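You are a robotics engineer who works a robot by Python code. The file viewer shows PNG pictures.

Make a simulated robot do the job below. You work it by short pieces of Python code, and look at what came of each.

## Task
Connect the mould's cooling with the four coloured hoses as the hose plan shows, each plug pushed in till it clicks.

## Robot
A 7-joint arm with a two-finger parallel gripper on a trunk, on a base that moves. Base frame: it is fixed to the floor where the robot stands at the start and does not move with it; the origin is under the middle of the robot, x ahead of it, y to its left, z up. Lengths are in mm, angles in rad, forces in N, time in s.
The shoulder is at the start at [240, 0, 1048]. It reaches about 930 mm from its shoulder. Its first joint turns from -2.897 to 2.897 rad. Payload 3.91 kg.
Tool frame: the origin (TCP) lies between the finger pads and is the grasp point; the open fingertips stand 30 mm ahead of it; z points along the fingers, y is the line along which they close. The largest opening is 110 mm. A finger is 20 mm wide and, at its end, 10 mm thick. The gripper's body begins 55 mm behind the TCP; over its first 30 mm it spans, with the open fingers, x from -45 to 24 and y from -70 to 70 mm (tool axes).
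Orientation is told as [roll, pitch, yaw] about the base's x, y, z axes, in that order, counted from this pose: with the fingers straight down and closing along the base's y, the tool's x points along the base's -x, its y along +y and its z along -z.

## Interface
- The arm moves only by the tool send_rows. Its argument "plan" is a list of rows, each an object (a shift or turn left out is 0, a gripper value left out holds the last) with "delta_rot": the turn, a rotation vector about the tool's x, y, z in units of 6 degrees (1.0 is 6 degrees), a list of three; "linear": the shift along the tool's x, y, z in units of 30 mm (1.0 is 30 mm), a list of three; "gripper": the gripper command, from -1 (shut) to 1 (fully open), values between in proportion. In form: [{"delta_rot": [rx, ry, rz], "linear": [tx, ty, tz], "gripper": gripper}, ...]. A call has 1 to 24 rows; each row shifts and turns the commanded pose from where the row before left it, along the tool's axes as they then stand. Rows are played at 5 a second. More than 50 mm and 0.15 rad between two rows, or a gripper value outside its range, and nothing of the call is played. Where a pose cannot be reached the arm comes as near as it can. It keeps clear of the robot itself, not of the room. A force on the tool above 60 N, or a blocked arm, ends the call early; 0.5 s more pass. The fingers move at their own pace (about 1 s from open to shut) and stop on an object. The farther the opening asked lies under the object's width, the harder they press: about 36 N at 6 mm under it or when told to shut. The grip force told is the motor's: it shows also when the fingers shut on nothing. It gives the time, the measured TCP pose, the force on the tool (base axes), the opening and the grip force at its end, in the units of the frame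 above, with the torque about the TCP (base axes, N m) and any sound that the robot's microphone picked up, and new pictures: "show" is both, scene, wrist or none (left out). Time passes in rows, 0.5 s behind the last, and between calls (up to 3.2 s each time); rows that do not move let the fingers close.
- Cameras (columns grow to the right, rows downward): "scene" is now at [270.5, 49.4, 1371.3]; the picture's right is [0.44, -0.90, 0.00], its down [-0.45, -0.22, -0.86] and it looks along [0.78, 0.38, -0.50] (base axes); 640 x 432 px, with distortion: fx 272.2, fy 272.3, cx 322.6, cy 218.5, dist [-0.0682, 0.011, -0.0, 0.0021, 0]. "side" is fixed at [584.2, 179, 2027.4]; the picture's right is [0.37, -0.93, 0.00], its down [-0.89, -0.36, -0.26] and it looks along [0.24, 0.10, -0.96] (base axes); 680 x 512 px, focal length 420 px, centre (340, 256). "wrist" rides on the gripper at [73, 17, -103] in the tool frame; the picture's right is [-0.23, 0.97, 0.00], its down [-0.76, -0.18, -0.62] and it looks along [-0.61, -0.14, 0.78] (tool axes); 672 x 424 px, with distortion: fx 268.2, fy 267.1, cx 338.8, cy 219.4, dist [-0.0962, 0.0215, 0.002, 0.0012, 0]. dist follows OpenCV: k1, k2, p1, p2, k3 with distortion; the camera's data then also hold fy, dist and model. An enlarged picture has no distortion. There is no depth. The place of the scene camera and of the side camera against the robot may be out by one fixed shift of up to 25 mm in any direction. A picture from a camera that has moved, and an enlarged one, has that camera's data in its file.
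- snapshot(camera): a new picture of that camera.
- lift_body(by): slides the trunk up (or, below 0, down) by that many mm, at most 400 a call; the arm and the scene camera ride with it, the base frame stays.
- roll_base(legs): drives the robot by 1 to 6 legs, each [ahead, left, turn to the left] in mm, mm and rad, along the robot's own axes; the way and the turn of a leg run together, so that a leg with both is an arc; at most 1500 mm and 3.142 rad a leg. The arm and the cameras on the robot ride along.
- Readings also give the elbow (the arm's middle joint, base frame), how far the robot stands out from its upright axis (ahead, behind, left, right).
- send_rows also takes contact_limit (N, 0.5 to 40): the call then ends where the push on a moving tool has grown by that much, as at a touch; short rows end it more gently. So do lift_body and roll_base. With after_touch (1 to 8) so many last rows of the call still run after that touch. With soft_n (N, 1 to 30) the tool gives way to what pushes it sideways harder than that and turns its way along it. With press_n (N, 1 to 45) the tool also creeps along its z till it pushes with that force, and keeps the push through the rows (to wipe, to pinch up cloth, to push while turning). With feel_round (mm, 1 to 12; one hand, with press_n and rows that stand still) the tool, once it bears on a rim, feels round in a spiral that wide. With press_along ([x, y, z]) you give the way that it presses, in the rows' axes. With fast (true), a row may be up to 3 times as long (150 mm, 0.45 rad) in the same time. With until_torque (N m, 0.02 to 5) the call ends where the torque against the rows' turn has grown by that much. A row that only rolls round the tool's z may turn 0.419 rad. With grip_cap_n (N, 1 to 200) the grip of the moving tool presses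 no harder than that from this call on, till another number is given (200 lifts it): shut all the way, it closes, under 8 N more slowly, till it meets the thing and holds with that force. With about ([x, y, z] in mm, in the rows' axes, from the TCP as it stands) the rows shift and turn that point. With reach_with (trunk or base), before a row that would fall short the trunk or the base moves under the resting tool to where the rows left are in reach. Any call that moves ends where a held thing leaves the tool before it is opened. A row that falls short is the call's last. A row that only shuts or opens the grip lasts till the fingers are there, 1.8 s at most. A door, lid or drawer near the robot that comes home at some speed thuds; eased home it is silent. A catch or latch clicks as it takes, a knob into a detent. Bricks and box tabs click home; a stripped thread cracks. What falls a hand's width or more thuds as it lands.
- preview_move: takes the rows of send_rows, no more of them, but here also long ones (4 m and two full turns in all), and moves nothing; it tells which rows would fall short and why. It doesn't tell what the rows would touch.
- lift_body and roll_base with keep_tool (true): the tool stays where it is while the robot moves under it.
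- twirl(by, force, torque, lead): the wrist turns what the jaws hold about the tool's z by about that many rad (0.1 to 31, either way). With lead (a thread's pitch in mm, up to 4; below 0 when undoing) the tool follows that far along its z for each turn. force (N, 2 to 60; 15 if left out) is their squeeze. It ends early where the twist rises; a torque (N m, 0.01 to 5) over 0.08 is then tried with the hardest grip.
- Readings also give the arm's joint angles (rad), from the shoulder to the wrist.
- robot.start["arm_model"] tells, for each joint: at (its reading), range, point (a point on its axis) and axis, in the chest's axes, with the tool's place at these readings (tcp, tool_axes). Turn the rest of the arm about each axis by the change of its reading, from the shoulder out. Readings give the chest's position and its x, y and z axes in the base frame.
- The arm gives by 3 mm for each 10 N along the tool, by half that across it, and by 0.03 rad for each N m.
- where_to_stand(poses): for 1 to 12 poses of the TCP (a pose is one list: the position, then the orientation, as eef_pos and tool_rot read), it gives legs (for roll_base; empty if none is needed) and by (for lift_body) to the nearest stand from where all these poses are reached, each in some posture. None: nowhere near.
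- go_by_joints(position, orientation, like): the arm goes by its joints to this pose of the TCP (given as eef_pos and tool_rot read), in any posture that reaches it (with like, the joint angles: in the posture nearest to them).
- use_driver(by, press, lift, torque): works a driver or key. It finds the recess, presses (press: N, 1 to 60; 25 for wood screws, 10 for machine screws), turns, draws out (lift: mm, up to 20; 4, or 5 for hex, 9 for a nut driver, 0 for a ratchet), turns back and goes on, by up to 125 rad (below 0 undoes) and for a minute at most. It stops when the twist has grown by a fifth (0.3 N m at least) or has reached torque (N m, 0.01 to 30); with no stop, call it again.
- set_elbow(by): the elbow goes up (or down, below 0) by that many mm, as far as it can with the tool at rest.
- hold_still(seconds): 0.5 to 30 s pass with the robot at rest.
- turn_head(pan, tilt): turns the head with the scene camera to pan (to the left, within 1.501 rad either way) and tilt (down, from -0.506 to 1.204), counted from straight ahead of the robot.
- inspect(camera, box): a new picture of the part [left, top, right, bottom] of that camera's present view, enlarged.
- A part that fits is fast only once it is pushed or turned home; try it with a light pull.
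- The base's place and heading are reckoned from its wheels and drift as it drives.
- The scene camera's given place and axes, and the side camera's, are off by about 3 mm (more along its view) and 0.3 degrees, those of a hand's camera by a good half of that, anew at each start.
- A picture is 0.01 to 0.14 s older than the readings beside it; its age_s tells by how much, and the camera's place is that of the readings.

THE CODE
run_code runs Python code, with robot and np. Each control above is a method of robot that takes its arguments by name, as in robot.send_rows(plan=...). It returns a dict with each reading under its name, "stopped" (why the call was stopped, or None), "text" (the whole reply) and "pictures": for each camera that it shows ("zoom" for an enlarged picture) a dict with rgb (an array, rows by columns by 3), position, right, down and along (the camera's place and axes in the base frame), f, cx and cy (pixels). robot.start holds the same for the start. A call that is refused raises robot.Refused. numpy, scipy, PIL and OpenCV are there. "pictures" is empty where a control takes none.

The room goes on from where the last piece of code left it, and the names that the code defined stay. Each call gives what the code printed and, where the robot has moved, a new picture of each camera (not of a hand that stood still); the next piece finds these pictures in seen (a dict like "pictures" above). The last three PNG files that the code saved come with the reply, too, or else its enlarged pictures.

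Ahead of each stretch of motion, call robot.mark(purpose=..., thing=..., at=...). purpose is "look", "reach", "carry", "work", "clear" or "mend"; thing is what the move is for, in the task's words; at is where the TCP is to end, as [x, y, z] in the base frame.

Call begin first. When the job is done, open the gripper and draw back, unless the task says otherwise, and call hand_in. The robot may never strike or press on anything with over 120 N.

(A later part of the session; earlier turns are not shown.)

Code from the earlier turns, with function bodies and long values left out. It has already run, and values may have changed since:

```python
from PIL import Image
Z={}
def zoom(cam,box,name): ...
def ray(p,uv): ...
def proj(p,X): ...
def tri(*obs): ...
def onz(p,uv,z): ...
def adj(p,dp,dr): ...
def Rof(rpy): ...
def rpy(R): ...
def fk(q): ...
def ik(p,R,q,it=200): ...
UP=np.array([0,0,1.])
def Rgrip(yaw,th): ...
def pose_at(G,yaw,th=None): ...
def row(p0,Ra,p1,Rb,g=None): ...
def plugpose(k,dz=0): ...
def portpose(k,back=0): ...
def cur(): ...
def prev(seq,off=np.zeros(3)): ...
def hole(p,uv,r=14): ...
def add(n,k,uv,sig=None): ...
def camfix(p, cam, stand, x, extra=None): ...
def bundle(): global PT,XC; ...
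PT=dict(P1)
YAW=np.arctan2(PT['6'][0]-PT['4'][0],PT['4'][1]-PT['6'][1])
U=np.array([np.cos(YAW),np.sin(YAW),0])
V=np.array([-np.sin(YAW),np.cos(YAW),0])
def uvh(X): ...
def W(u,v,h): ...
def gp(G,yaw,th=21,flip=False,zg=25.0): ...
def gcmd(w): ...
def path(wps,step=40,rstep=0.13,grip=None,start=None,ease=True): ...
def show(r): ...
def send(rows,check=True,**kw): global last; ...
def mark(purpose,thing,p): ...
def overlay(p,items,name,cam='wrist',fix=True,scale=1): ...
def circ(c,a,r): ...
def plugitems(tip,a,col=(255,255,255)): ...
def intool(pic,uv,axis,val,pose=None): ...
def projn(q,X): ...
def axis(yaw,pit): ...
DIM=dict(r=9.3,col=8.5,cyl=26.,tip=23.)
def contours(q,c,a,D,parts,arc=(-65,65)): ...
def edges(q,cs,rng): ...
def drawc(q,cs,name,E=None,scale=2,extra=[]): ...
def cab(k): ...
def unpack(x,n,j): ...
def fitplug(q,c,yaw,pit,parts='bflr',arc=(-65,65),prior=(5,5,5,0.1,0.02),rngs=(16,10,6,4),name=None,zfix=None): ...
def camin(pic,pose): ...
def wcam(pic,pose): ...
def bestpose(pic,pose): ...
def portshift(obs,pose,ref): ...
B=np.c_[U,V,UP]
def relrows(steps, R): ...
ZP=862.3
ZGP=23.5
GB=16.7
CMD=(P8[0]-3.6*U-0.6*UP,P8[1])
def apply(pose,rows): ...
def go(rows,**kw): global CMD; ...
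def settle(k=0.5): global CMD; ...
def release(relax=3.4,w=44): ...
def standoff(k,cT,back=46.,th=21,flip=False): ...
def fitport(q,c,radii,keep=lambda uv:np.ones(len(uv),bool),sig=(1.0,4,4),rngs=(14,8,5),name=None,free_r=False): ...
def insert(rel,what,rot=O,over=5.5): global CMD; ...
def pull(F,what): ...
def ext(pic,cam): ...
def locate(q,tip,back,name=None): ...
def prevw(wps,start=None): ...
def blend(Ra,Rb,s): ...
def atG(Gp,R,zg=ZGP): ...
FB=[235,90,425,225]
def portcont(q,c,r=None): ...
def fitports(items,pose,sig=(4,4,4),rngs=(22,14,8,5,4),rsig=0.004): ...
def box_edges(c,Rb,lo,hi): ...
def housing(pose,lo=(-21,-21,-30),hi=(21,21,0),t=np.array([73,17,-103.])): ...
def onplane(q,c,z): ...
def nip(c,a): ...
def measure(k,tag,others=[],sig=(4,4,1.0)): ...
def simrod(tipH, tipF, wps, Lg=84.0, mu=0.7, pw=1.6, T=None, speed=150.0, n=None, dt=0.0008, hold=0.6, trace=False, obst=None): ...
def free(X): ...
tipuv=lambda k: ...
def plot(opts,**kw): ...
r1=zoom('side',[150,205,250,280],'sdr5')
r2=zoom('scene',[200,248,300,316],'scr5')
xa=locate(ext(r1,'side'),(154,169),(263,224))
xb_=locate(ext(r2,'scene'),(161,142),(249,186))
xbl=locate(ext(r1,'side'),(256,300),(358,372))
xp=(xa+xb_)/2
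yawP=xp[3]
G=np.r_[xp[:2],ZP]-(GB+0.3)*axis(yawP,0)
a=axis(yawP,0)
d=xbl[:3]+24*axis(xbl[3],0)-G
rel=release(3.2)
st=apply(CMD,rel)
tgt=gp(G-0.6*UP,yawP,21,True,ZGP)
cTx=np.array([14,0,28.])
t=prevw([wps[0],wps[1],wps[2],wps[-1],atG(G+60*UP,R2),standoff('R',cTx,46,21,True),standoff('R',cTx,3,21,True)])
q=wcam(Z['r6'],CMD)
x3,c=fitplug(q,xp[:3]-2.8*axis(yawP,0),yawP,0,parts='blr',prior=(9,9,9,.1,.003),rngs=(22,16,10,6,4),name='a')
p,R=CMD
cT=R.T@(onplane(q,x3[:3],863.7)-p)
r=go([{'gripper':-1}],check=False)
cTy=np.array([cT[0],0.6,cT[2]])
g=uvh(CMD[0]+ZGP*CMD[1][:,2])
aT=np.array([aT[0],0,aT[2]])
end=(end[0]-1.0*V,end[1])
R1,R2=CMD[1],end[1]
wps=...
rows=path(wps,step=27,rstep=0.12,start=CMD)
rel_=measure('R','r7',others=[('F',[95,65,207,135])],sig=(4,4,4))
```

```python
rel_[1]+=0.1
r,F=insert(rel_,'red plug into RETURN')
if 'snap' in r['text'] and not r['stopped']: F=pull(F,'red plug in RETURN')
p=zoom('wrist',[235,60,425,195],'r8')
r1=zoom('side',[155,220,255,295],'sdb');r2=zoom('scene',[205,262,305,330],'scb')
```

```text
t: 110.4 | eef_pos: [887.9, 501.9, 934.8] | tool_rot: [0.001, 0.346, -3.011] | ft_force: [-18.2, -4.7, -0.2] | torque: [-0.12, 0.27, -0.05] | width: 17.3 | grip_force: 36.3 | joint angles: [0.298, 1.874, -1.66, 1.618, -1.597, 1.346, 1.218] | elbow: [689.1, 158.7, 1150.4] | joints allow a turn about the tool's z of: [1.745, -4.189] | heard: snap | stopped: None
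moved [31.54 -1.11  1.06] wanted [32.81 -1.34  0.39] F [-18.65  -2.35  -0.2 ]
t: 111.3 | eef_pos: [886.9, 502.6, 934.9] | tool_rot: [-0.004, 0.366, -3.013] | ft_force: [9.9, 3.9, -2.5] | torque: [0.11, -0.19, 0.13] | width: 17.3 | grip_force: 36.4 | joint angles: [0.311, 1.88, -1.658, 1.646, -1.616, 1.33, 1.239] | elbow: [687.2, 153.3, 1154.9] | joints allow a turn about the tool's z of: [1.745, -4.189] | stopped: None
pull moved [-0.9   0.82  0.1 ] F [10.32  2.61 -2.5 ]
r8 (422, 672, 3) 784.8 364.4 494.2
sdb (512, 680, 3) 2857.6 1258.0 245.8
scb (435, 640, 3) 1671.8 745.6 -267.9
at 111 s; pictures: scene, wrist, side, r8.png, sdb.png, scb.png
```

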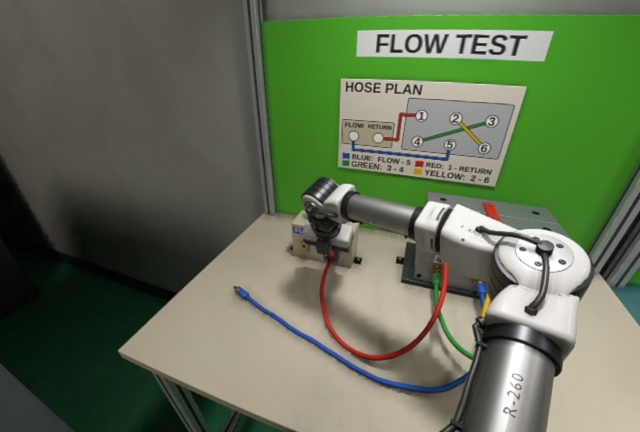

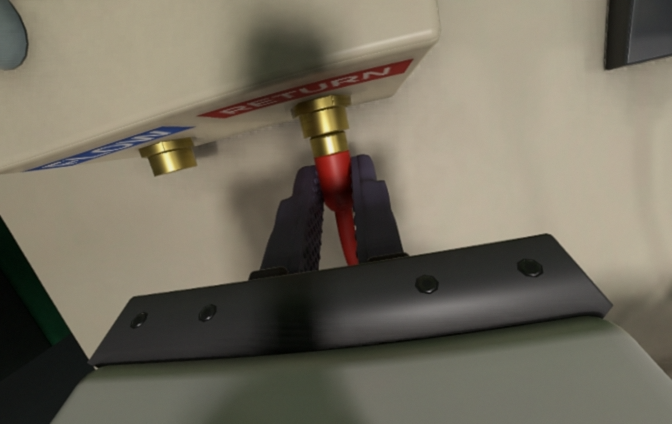

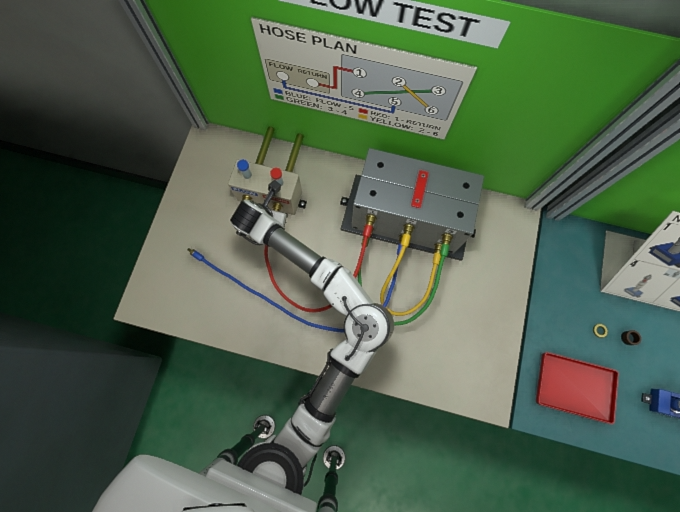

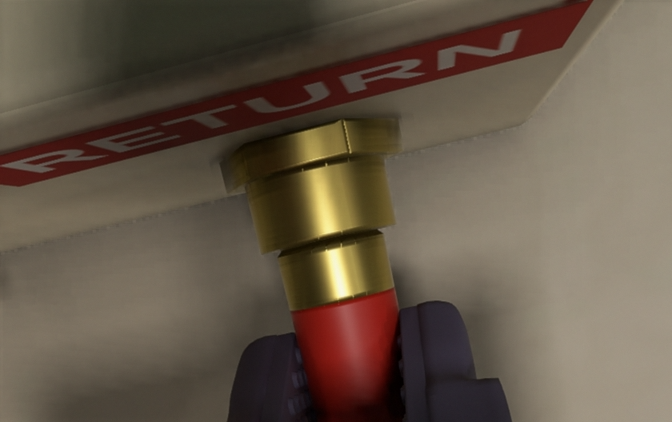

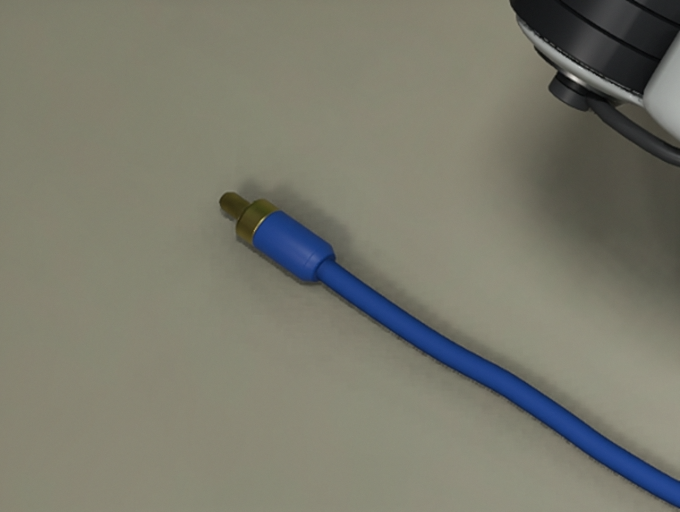

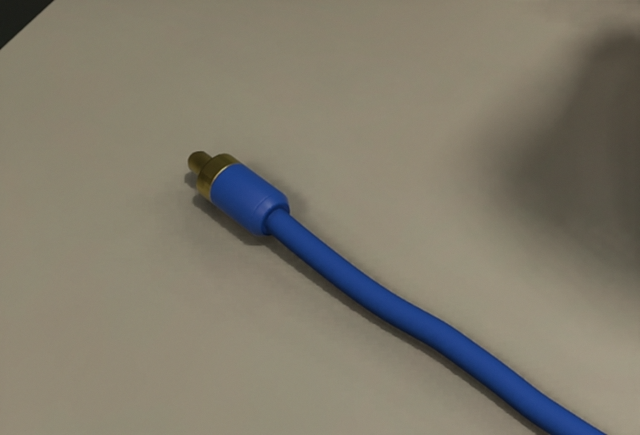

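```python
xa=locate(ext(r1,'side'),(222,198),(324,270));xb_=locate(ext(r2,'scene'),(192,158),(274,220))
xp=(xa+xb_)/2;yawP=xp[3];G=np.r_[xp[:2],ZP]-(GB+0.3)*axis(yawP,0)+1.0*U;g=uvh(G)
rel=release(4.1);st=apply(CMD,rel);R1=st[1];tgt=gp(G-0.3*UP,yawP,21,True,ZGP);R2=tgt[1]
wps=[atG(W(-44,365,36),R1),atG(W(-95,430,42),blend(R1,R2,0.4)),atG(W(g[0]+8,g[1]-22,0),blend(R1,R2,0.95)),(tgt[0]+20*UP,R2),tgt]
rows=path(wps,step=32,rstep=0.135,start=st,grip=44);print(len(rows))
t=prevw([wps[0],wps[1],wps[2],wps[-1],atG(G+60*UP,R2),standoff('F',cTx,46,21,True),standoff('F',cTx,3,21,True)]);print(t);assert 'every row' in t
mark('clear','red plug in RETURN',wps[0][0])
go(rel+rows[:1])
mark('reach','blue hose, free plug',tgt[0])
r=go(rows[1:]);settle()
p=zoom('wrist',FB,'b1')
q=wcam(Z['b1'],CMD);x3,c=fitplug(q,xp[:3]-2.8*axis(yawP,0),yawP,0,parts='blr',prior=(9,9,9,.1,.003),rngs=(22,16,10,6,4),name='a');print(x3,c,xp)
p,R=CMD;cT=R.T@(onplane(q,x3[:3],863.5)-p);aT=R.T@axis(x3[3],x3[4]);print('in tool',cT,aT*1000);PKY=CMD
```

```text
len 55.4 by ends [725.47 684.6  862.3 ] 1.357 fit [725.88 683.5  862.3 ] 1.361 2.2 uv [-170.22  564.31  -52.09]
len 54.5 by ends [726.17 684.84 862.3 ] 1.355 fit [726.3  683.29 862.3 ] 1.361 1.5 uv [-169.83  564.05  -52.09]
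14
every row is in reach
t: 112.7 | eef_pos: [882.4, 501.7, 950.2] | tool_rot: [-0.001, 0.361, -3.009] | ft_force: [0.7, 0.2, -0.3] | torque: [-0.02, 0.0, -0.01] | width: 44.3 | grip_force: 0.0 | joint angles: [0.314, 1.901, -1.635, 1.648, -1.587, 1.354, 1.232] | elbow: [686.1, 155.4, 1160.9] | joints allow a turn about the tool's z of: [1.745, -4.189] | stopped: None
t: 115.6 | eef_pos: [720.3, 659.1, 882.4] | tool_rot: [-0.002, 0.366, -1.779] | ft_force: [0.5, -0.2, -0.1] | torque: [0.0, 0.04, 0.01] | width: 44.3 | grip_force: 0.1 | joint angles: [0.098, 1.651, -1.566, 1.775, -1.609, 1.211, 0.339] | elbow: [710.9, 224.9, 1075.9] | joints allow a turn about the tool's z of: [2.618, -3.316] | stopped: None
meas-cmd [-0.83  0.44 -1.41] [1.17 1.64 1.79]
b1 (422, 672, 3) 802.7 364.6 405.6
[726.8  679.54 865.76   1.36  -0.  ] 0.9776676909155695 [726.09 683.39 862.3    1.36   0.  ]
in tool [12.79  0.78 26.06] [933.45   3.9  358.69]
at 116 s; pictures: scene, wrist, side, b1.png, a.png
```

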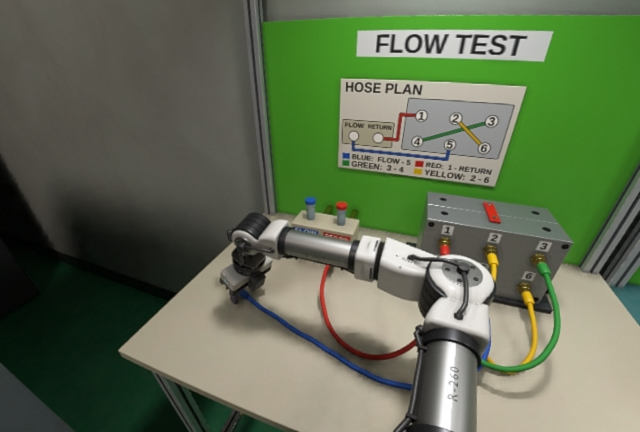

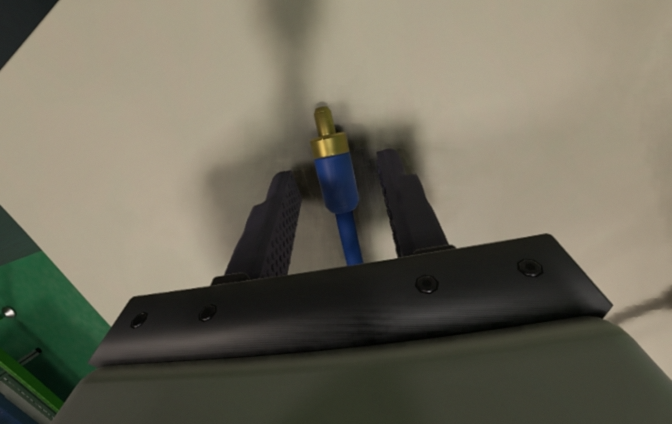

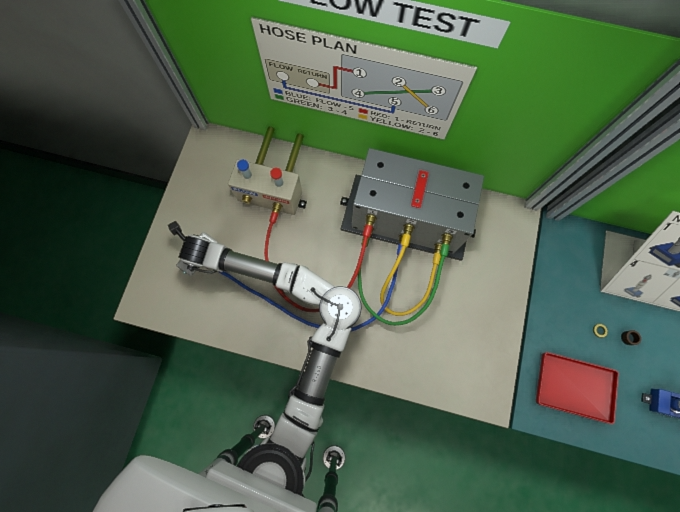

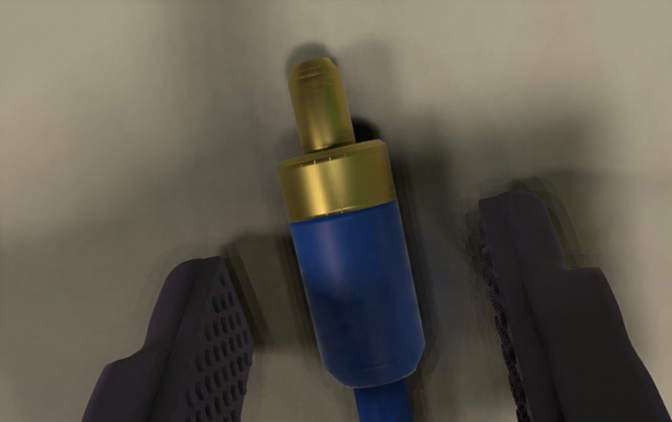

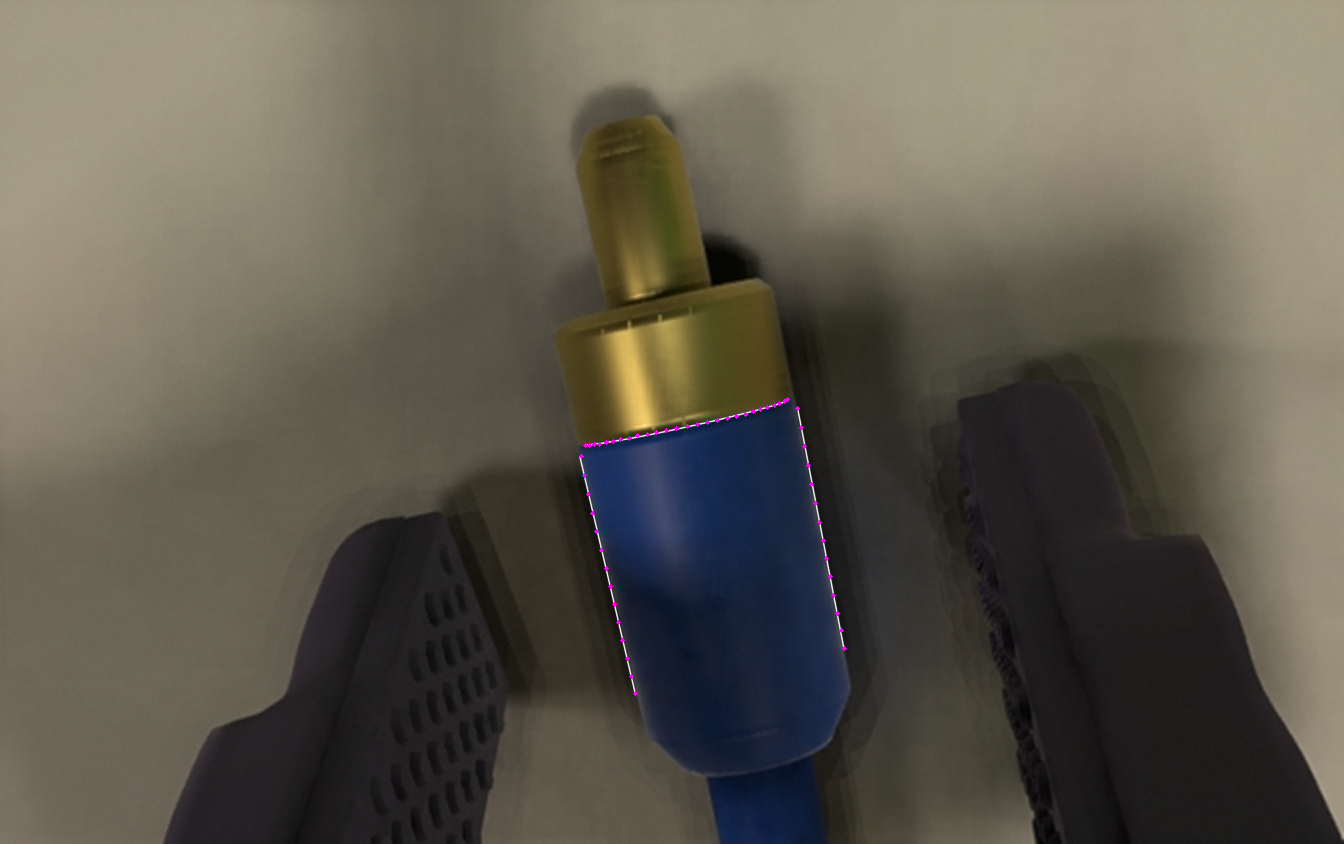

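```python
p,R=CMD;cT=R.T@(onplane(q,x3[:3],863.9)-p)
r=go([{'gripper':-1}],check=False);assert 15<r['width']<20 and r['grip_force']>30
cTy=np.array([cT[0],0.5,cT[2]]);g=uvh(CMD[0]+ZGP*CMD[1][:,2]);aT=np.array([aT[0],0,aT[2]])
end=standoff('F',cTy,41,21,True);end=(end[0]-2.0*V,end[1]);R1,R2=CMD[1],end[1]
wps=[atG(W(g[0]+3,g[1]-3,-24),blend(R1,R2,0.06)),atG(W(-128,497,3),blend(R1,R2,0.55)),atG(W(-86,462,2),blend(R1,R2,0.92)),end]
rows=path(wps,step=24,rstep=0.12,start=CMD);print(len(rows))
mark('carry','blue hose plug to FLOW',end[0]+31*U)
go(rows);settle()
rel_=measure('F','b2',sig=(4,4,1.0))
Z['b2_r']=robot.inspect(camera='wrist',box=[420,10,590,125])['pictures']['zoom']
q=wcam(Z['b2_r'],CMD);xr,c=fitplug(q,PT['R']-9*U-2*V,YAW,0,parts='blr',prior=(9,9,9,.01,.003),name='b');print('red in R',(xr[:3]-PT['R'])@B,c)
```

```text
t: 116.4 | eef_pos: [720.3, 658.9, 882.6] | tool_rot: [-0.002, 0.366, -1.779] | ft_force: [-0.1, 0.5, 0.0] | mean force: [0.03, -0.02, 0.07] | torque: [-0.01, -0.01, -0.04] | width: 17.3 | grip_force: 35.9 | joint angles: [0.098, 1.651, -1.566, 1.775, -1.609, 1.211, 0.339] | elbow: [710.9, 224.9, 1075.9] | joints allow a turn about the tool's z of: [2.618, -3.316] | stopped: None
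13
t: 119.5 | eef_pos: [846.7, 586.9, 935.7] | tool_rot: [0.001, 0.361, -3.014] | ft_force: [0.6, 0.2, 0.0] | torque: [0.02, -0.01, 0.02] | width: 17.3 | grip_force: 35.9 | joint angles: [0.105, 1.831, -1.625, 1.573, -1.665, 1.438, 1.363] | elbow: [700.3, 223.2, 1138.6] | joints allow a turn about the tool's z of: [1.571, -4.363] | stopped: None
meas-cmd [-0.71 -0.04  2.12] [-1.39  5.38 -0.05]
port shift [ 0.1  -1.15 -1.11] [0. 0. 0.] sd [0.12 0.07 0.49]
in tool [13.16  0.33 25.76] was [12.95  0.5  25.69] 0.9943354120357712
plug rel port [-41.29  -0.71   2.12] [999.98   4.82  -4.8 ]
red in R [-9.97 -1.91 -1.32] 0.5381025230123098
at 119 s; pictures: scene, wrist, side, a.png, b.png
```

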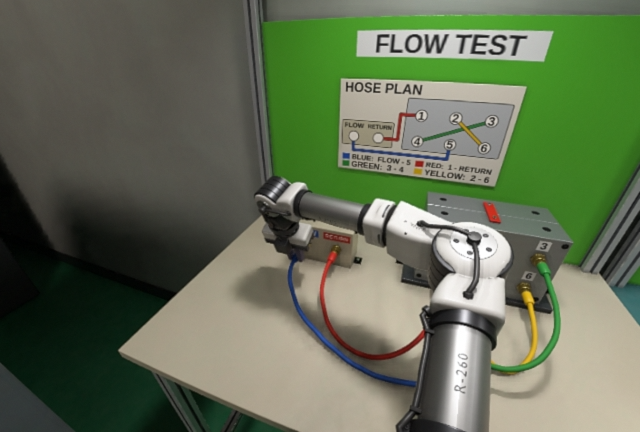

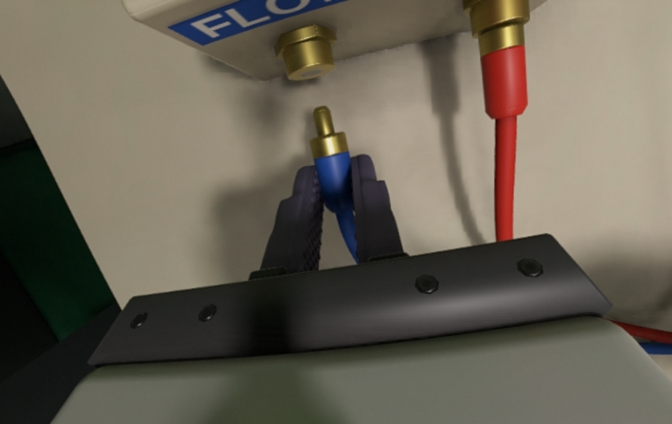

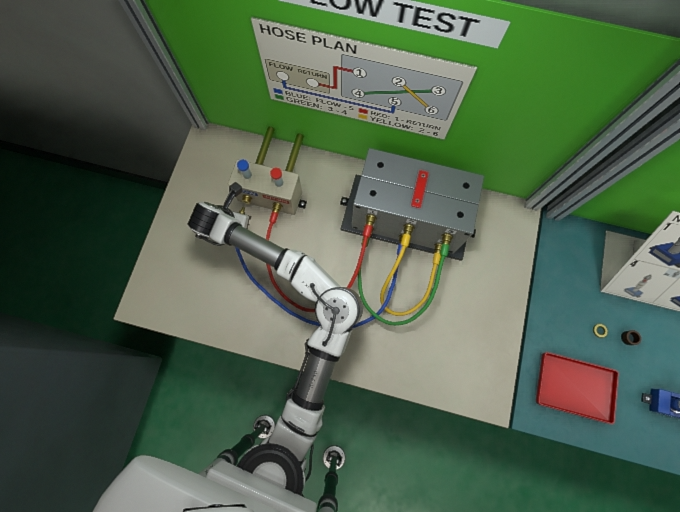

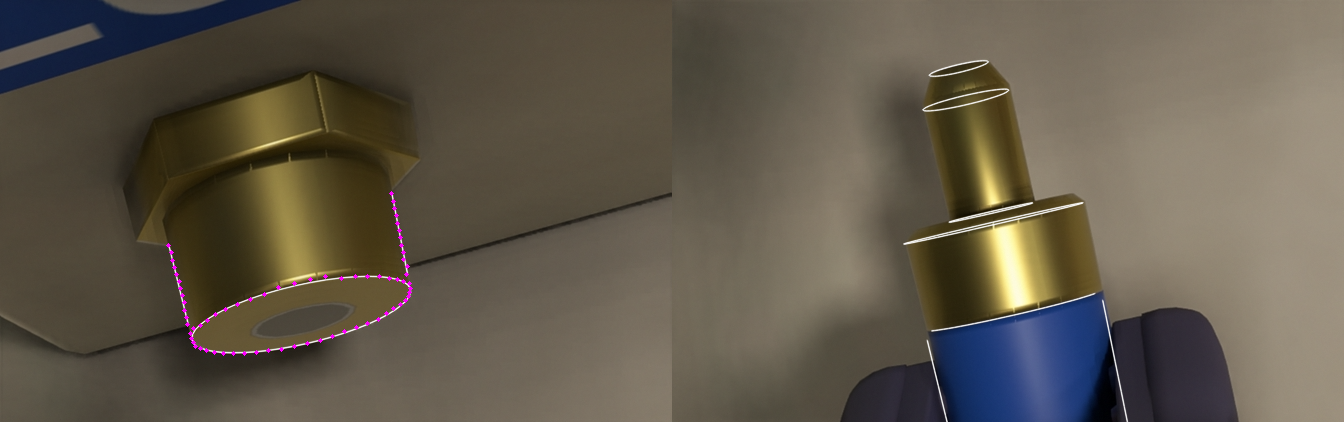

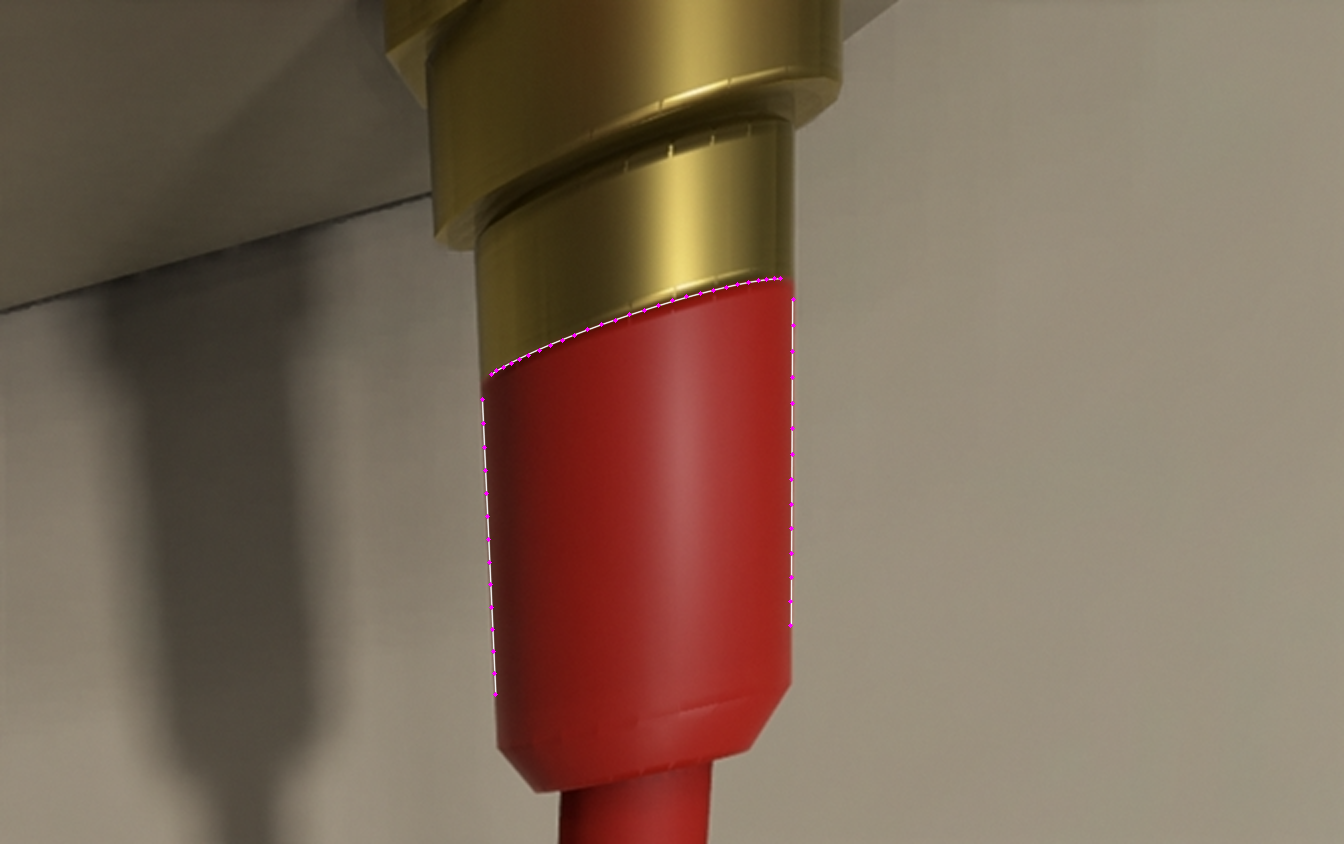

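```python
r,F=insert(rel_,'blue plug into FLOW')
if 'snap' in r['text'] and not r['stopped']: F=pull(F,'blue plug in FLOW')
p=zoom('wrist',[235,60,425,195],'b3')
```

```text
t: 122.3 | eef_pos: [876.7, 592.0, 932.9] | tool_rot: [0.004, 0.348, -3.014] | ft_force: [-15.8, -5.0, 0.7] | torque: [-0.07, 0.2, -0.12] | width: 17.3 | grip_force: 36.0 | joint angles: [0.065, 1.808, -1.639, 1.44, -1.66, 1.429, 1.267] | elbow: [700.0, 239.3, 1128.2] | joints allow a turn about the tool's z of: [1.745, -4.189] | heard: snap | stopped: None
moved [30.88  0.76 -2.09] wanted [31.69  0.71 -2.12] F [-16.31  -2.95   0.7 ]
t: 123.2 | eef_pos: [876.9, 591.6, 932.7] | tool_rot: [-0.002, 0.364, -3.011] | ft_force: [4.4, 2.5, -0.3] | torque: [0.06, -0.05, 0.09] | width: 17.3 | grip_force: 36.0 | joint angles: [0.075, 1.813, -1.637, 1.464, -1.672, 1.419, 1.281] | elbow: [702.4, 235.0, 1128.7] | joints allow a turn about the tool's z of: [1.745, -4.189] | stopped: None
pull moved [ 0.15 -0.42 -0.2 ] F [ 4.68  1.92 -0.3 ]
b3 (422, 672, 3) 784.8 364.4 494.2
at 123 s; pictures: scene, wrist, side, b3.png
```

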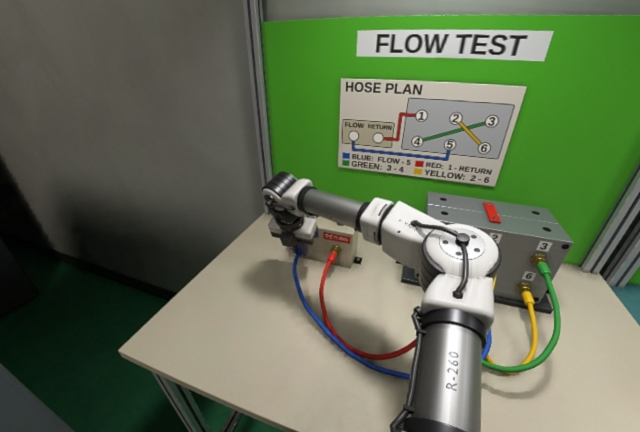

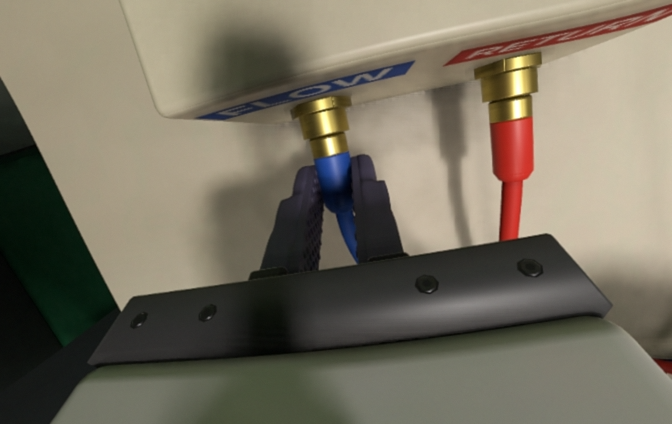

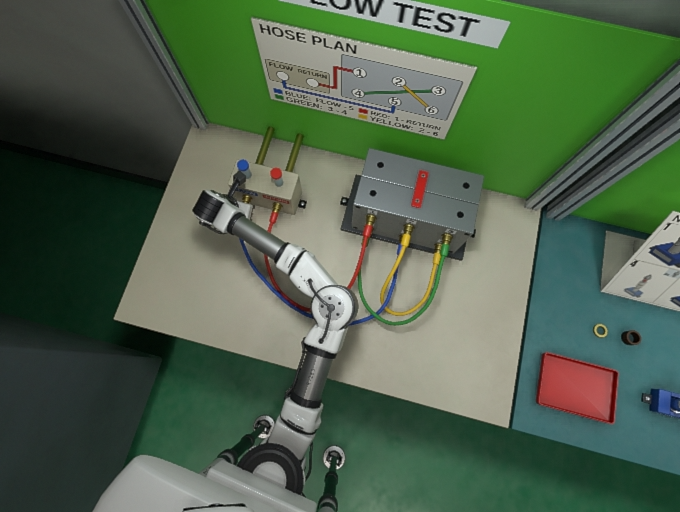

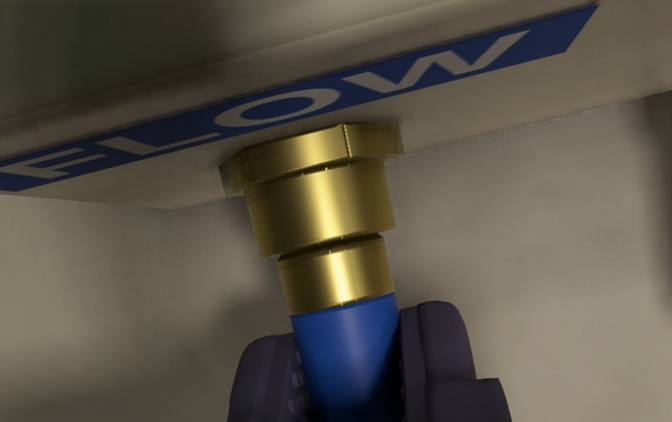

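```python
rel=release(2.0);st=apply(CMD,rel);R1=st[1]
wps=[atG(W(-44,454,36),R1),atG(W(-130,465,110),R1),atG(W(-260,480,160),R1)]
rows=path(wps,step=36,start=st,grip=110);rows[0]['gripper']=gcmd(44);rows[1]['gripper']=gcmd(60)
mark('clear','blue plug in FLOW',wps[-1][0])
r=go(rel+rows)
zoom('side',[345,195,475,293],'f1');zoom('side',[215,165,315,240],'f2');zoom('side',[200,135,500,360],'f3')
```

```text
t: 126.1 | eef_pos: [639.5, 586.9, 1095.1] | tool_rot: [0.004, 0.365, -3.016] | ft_force: [0.0, 0.4, -0.7] | torque: [0.01, -0.01, -0.04] | width: 110.2 | grip_force: 0.1 | joint angles: [0.073, 2.058, -1.251, 1.887, -1.367, 1.766, 1.747] | elbow: [664.7, 235.8, 1225.3] | joints allow a turn about the tool's z of: [1.222, -4.712] | stopped: None
f1 (512, 680, 3) 2195.5 -25.7 318.7
f2 (512, 680, 3) 2857.6 850.0 619.8
f3 (512, 680, 3) 952.5 317.3 275.3
at 126 s; pictures: scene, wrist, side, f1.png, f2.png, f3.png
```

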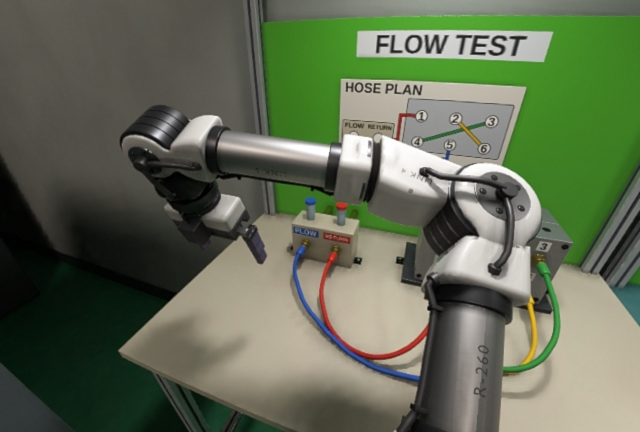

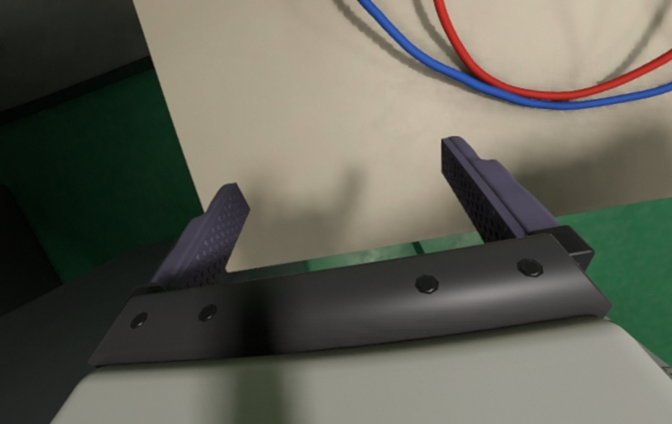

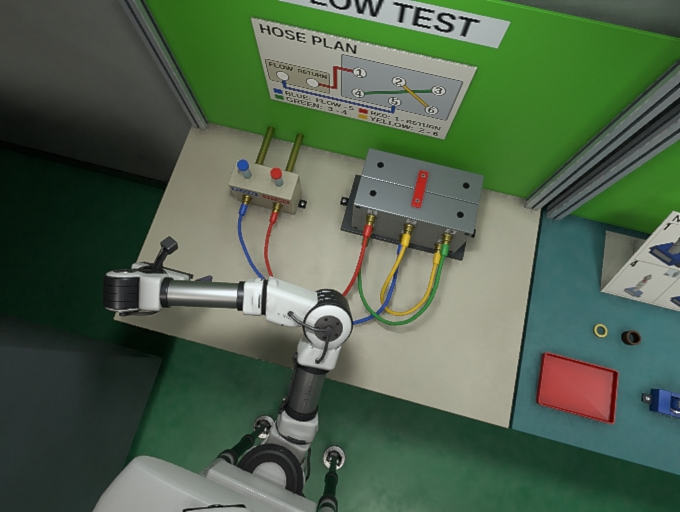

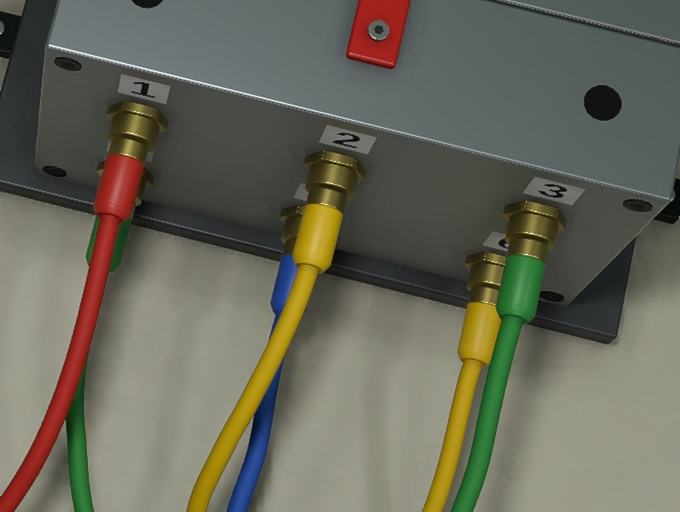

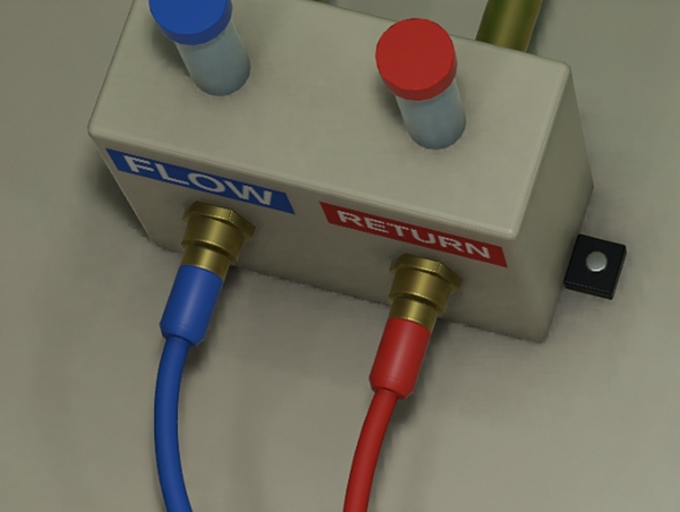

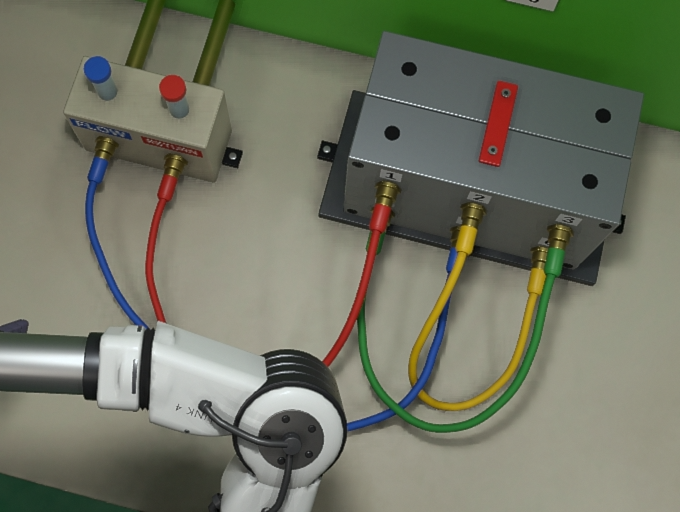

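```python
ims=[]
for n,ks in [('f1','123456'),('f2','FR')]:
    q=ext(Z[n],'side');cs=[]
    for k in ks:
        c=PT[k]-9.6*U-0.6*V;cs+=contours(q,c,U,DIM,'b')+[circ(c-31.5*U,U,7)]
    ims.append(drawc(q,cs,None,scale=1))
Image.fromarray(np.hstack(ims)).save('a.png')
```

```text
at 126 s; pictures: a.png
```

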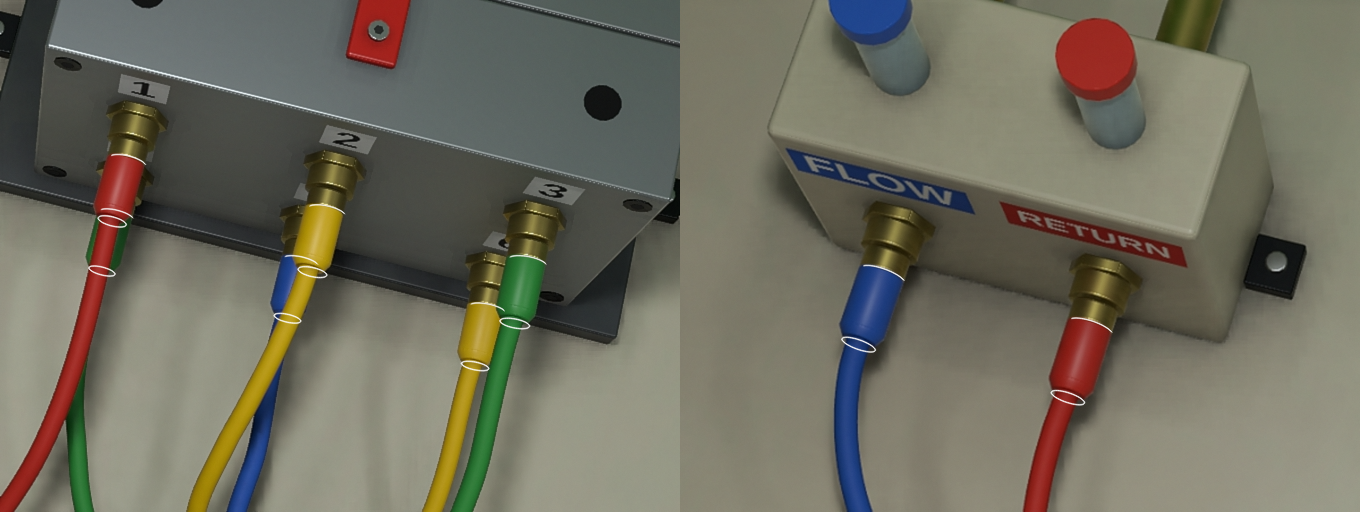

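Request:
hand_in()

```text
Handed in.
```

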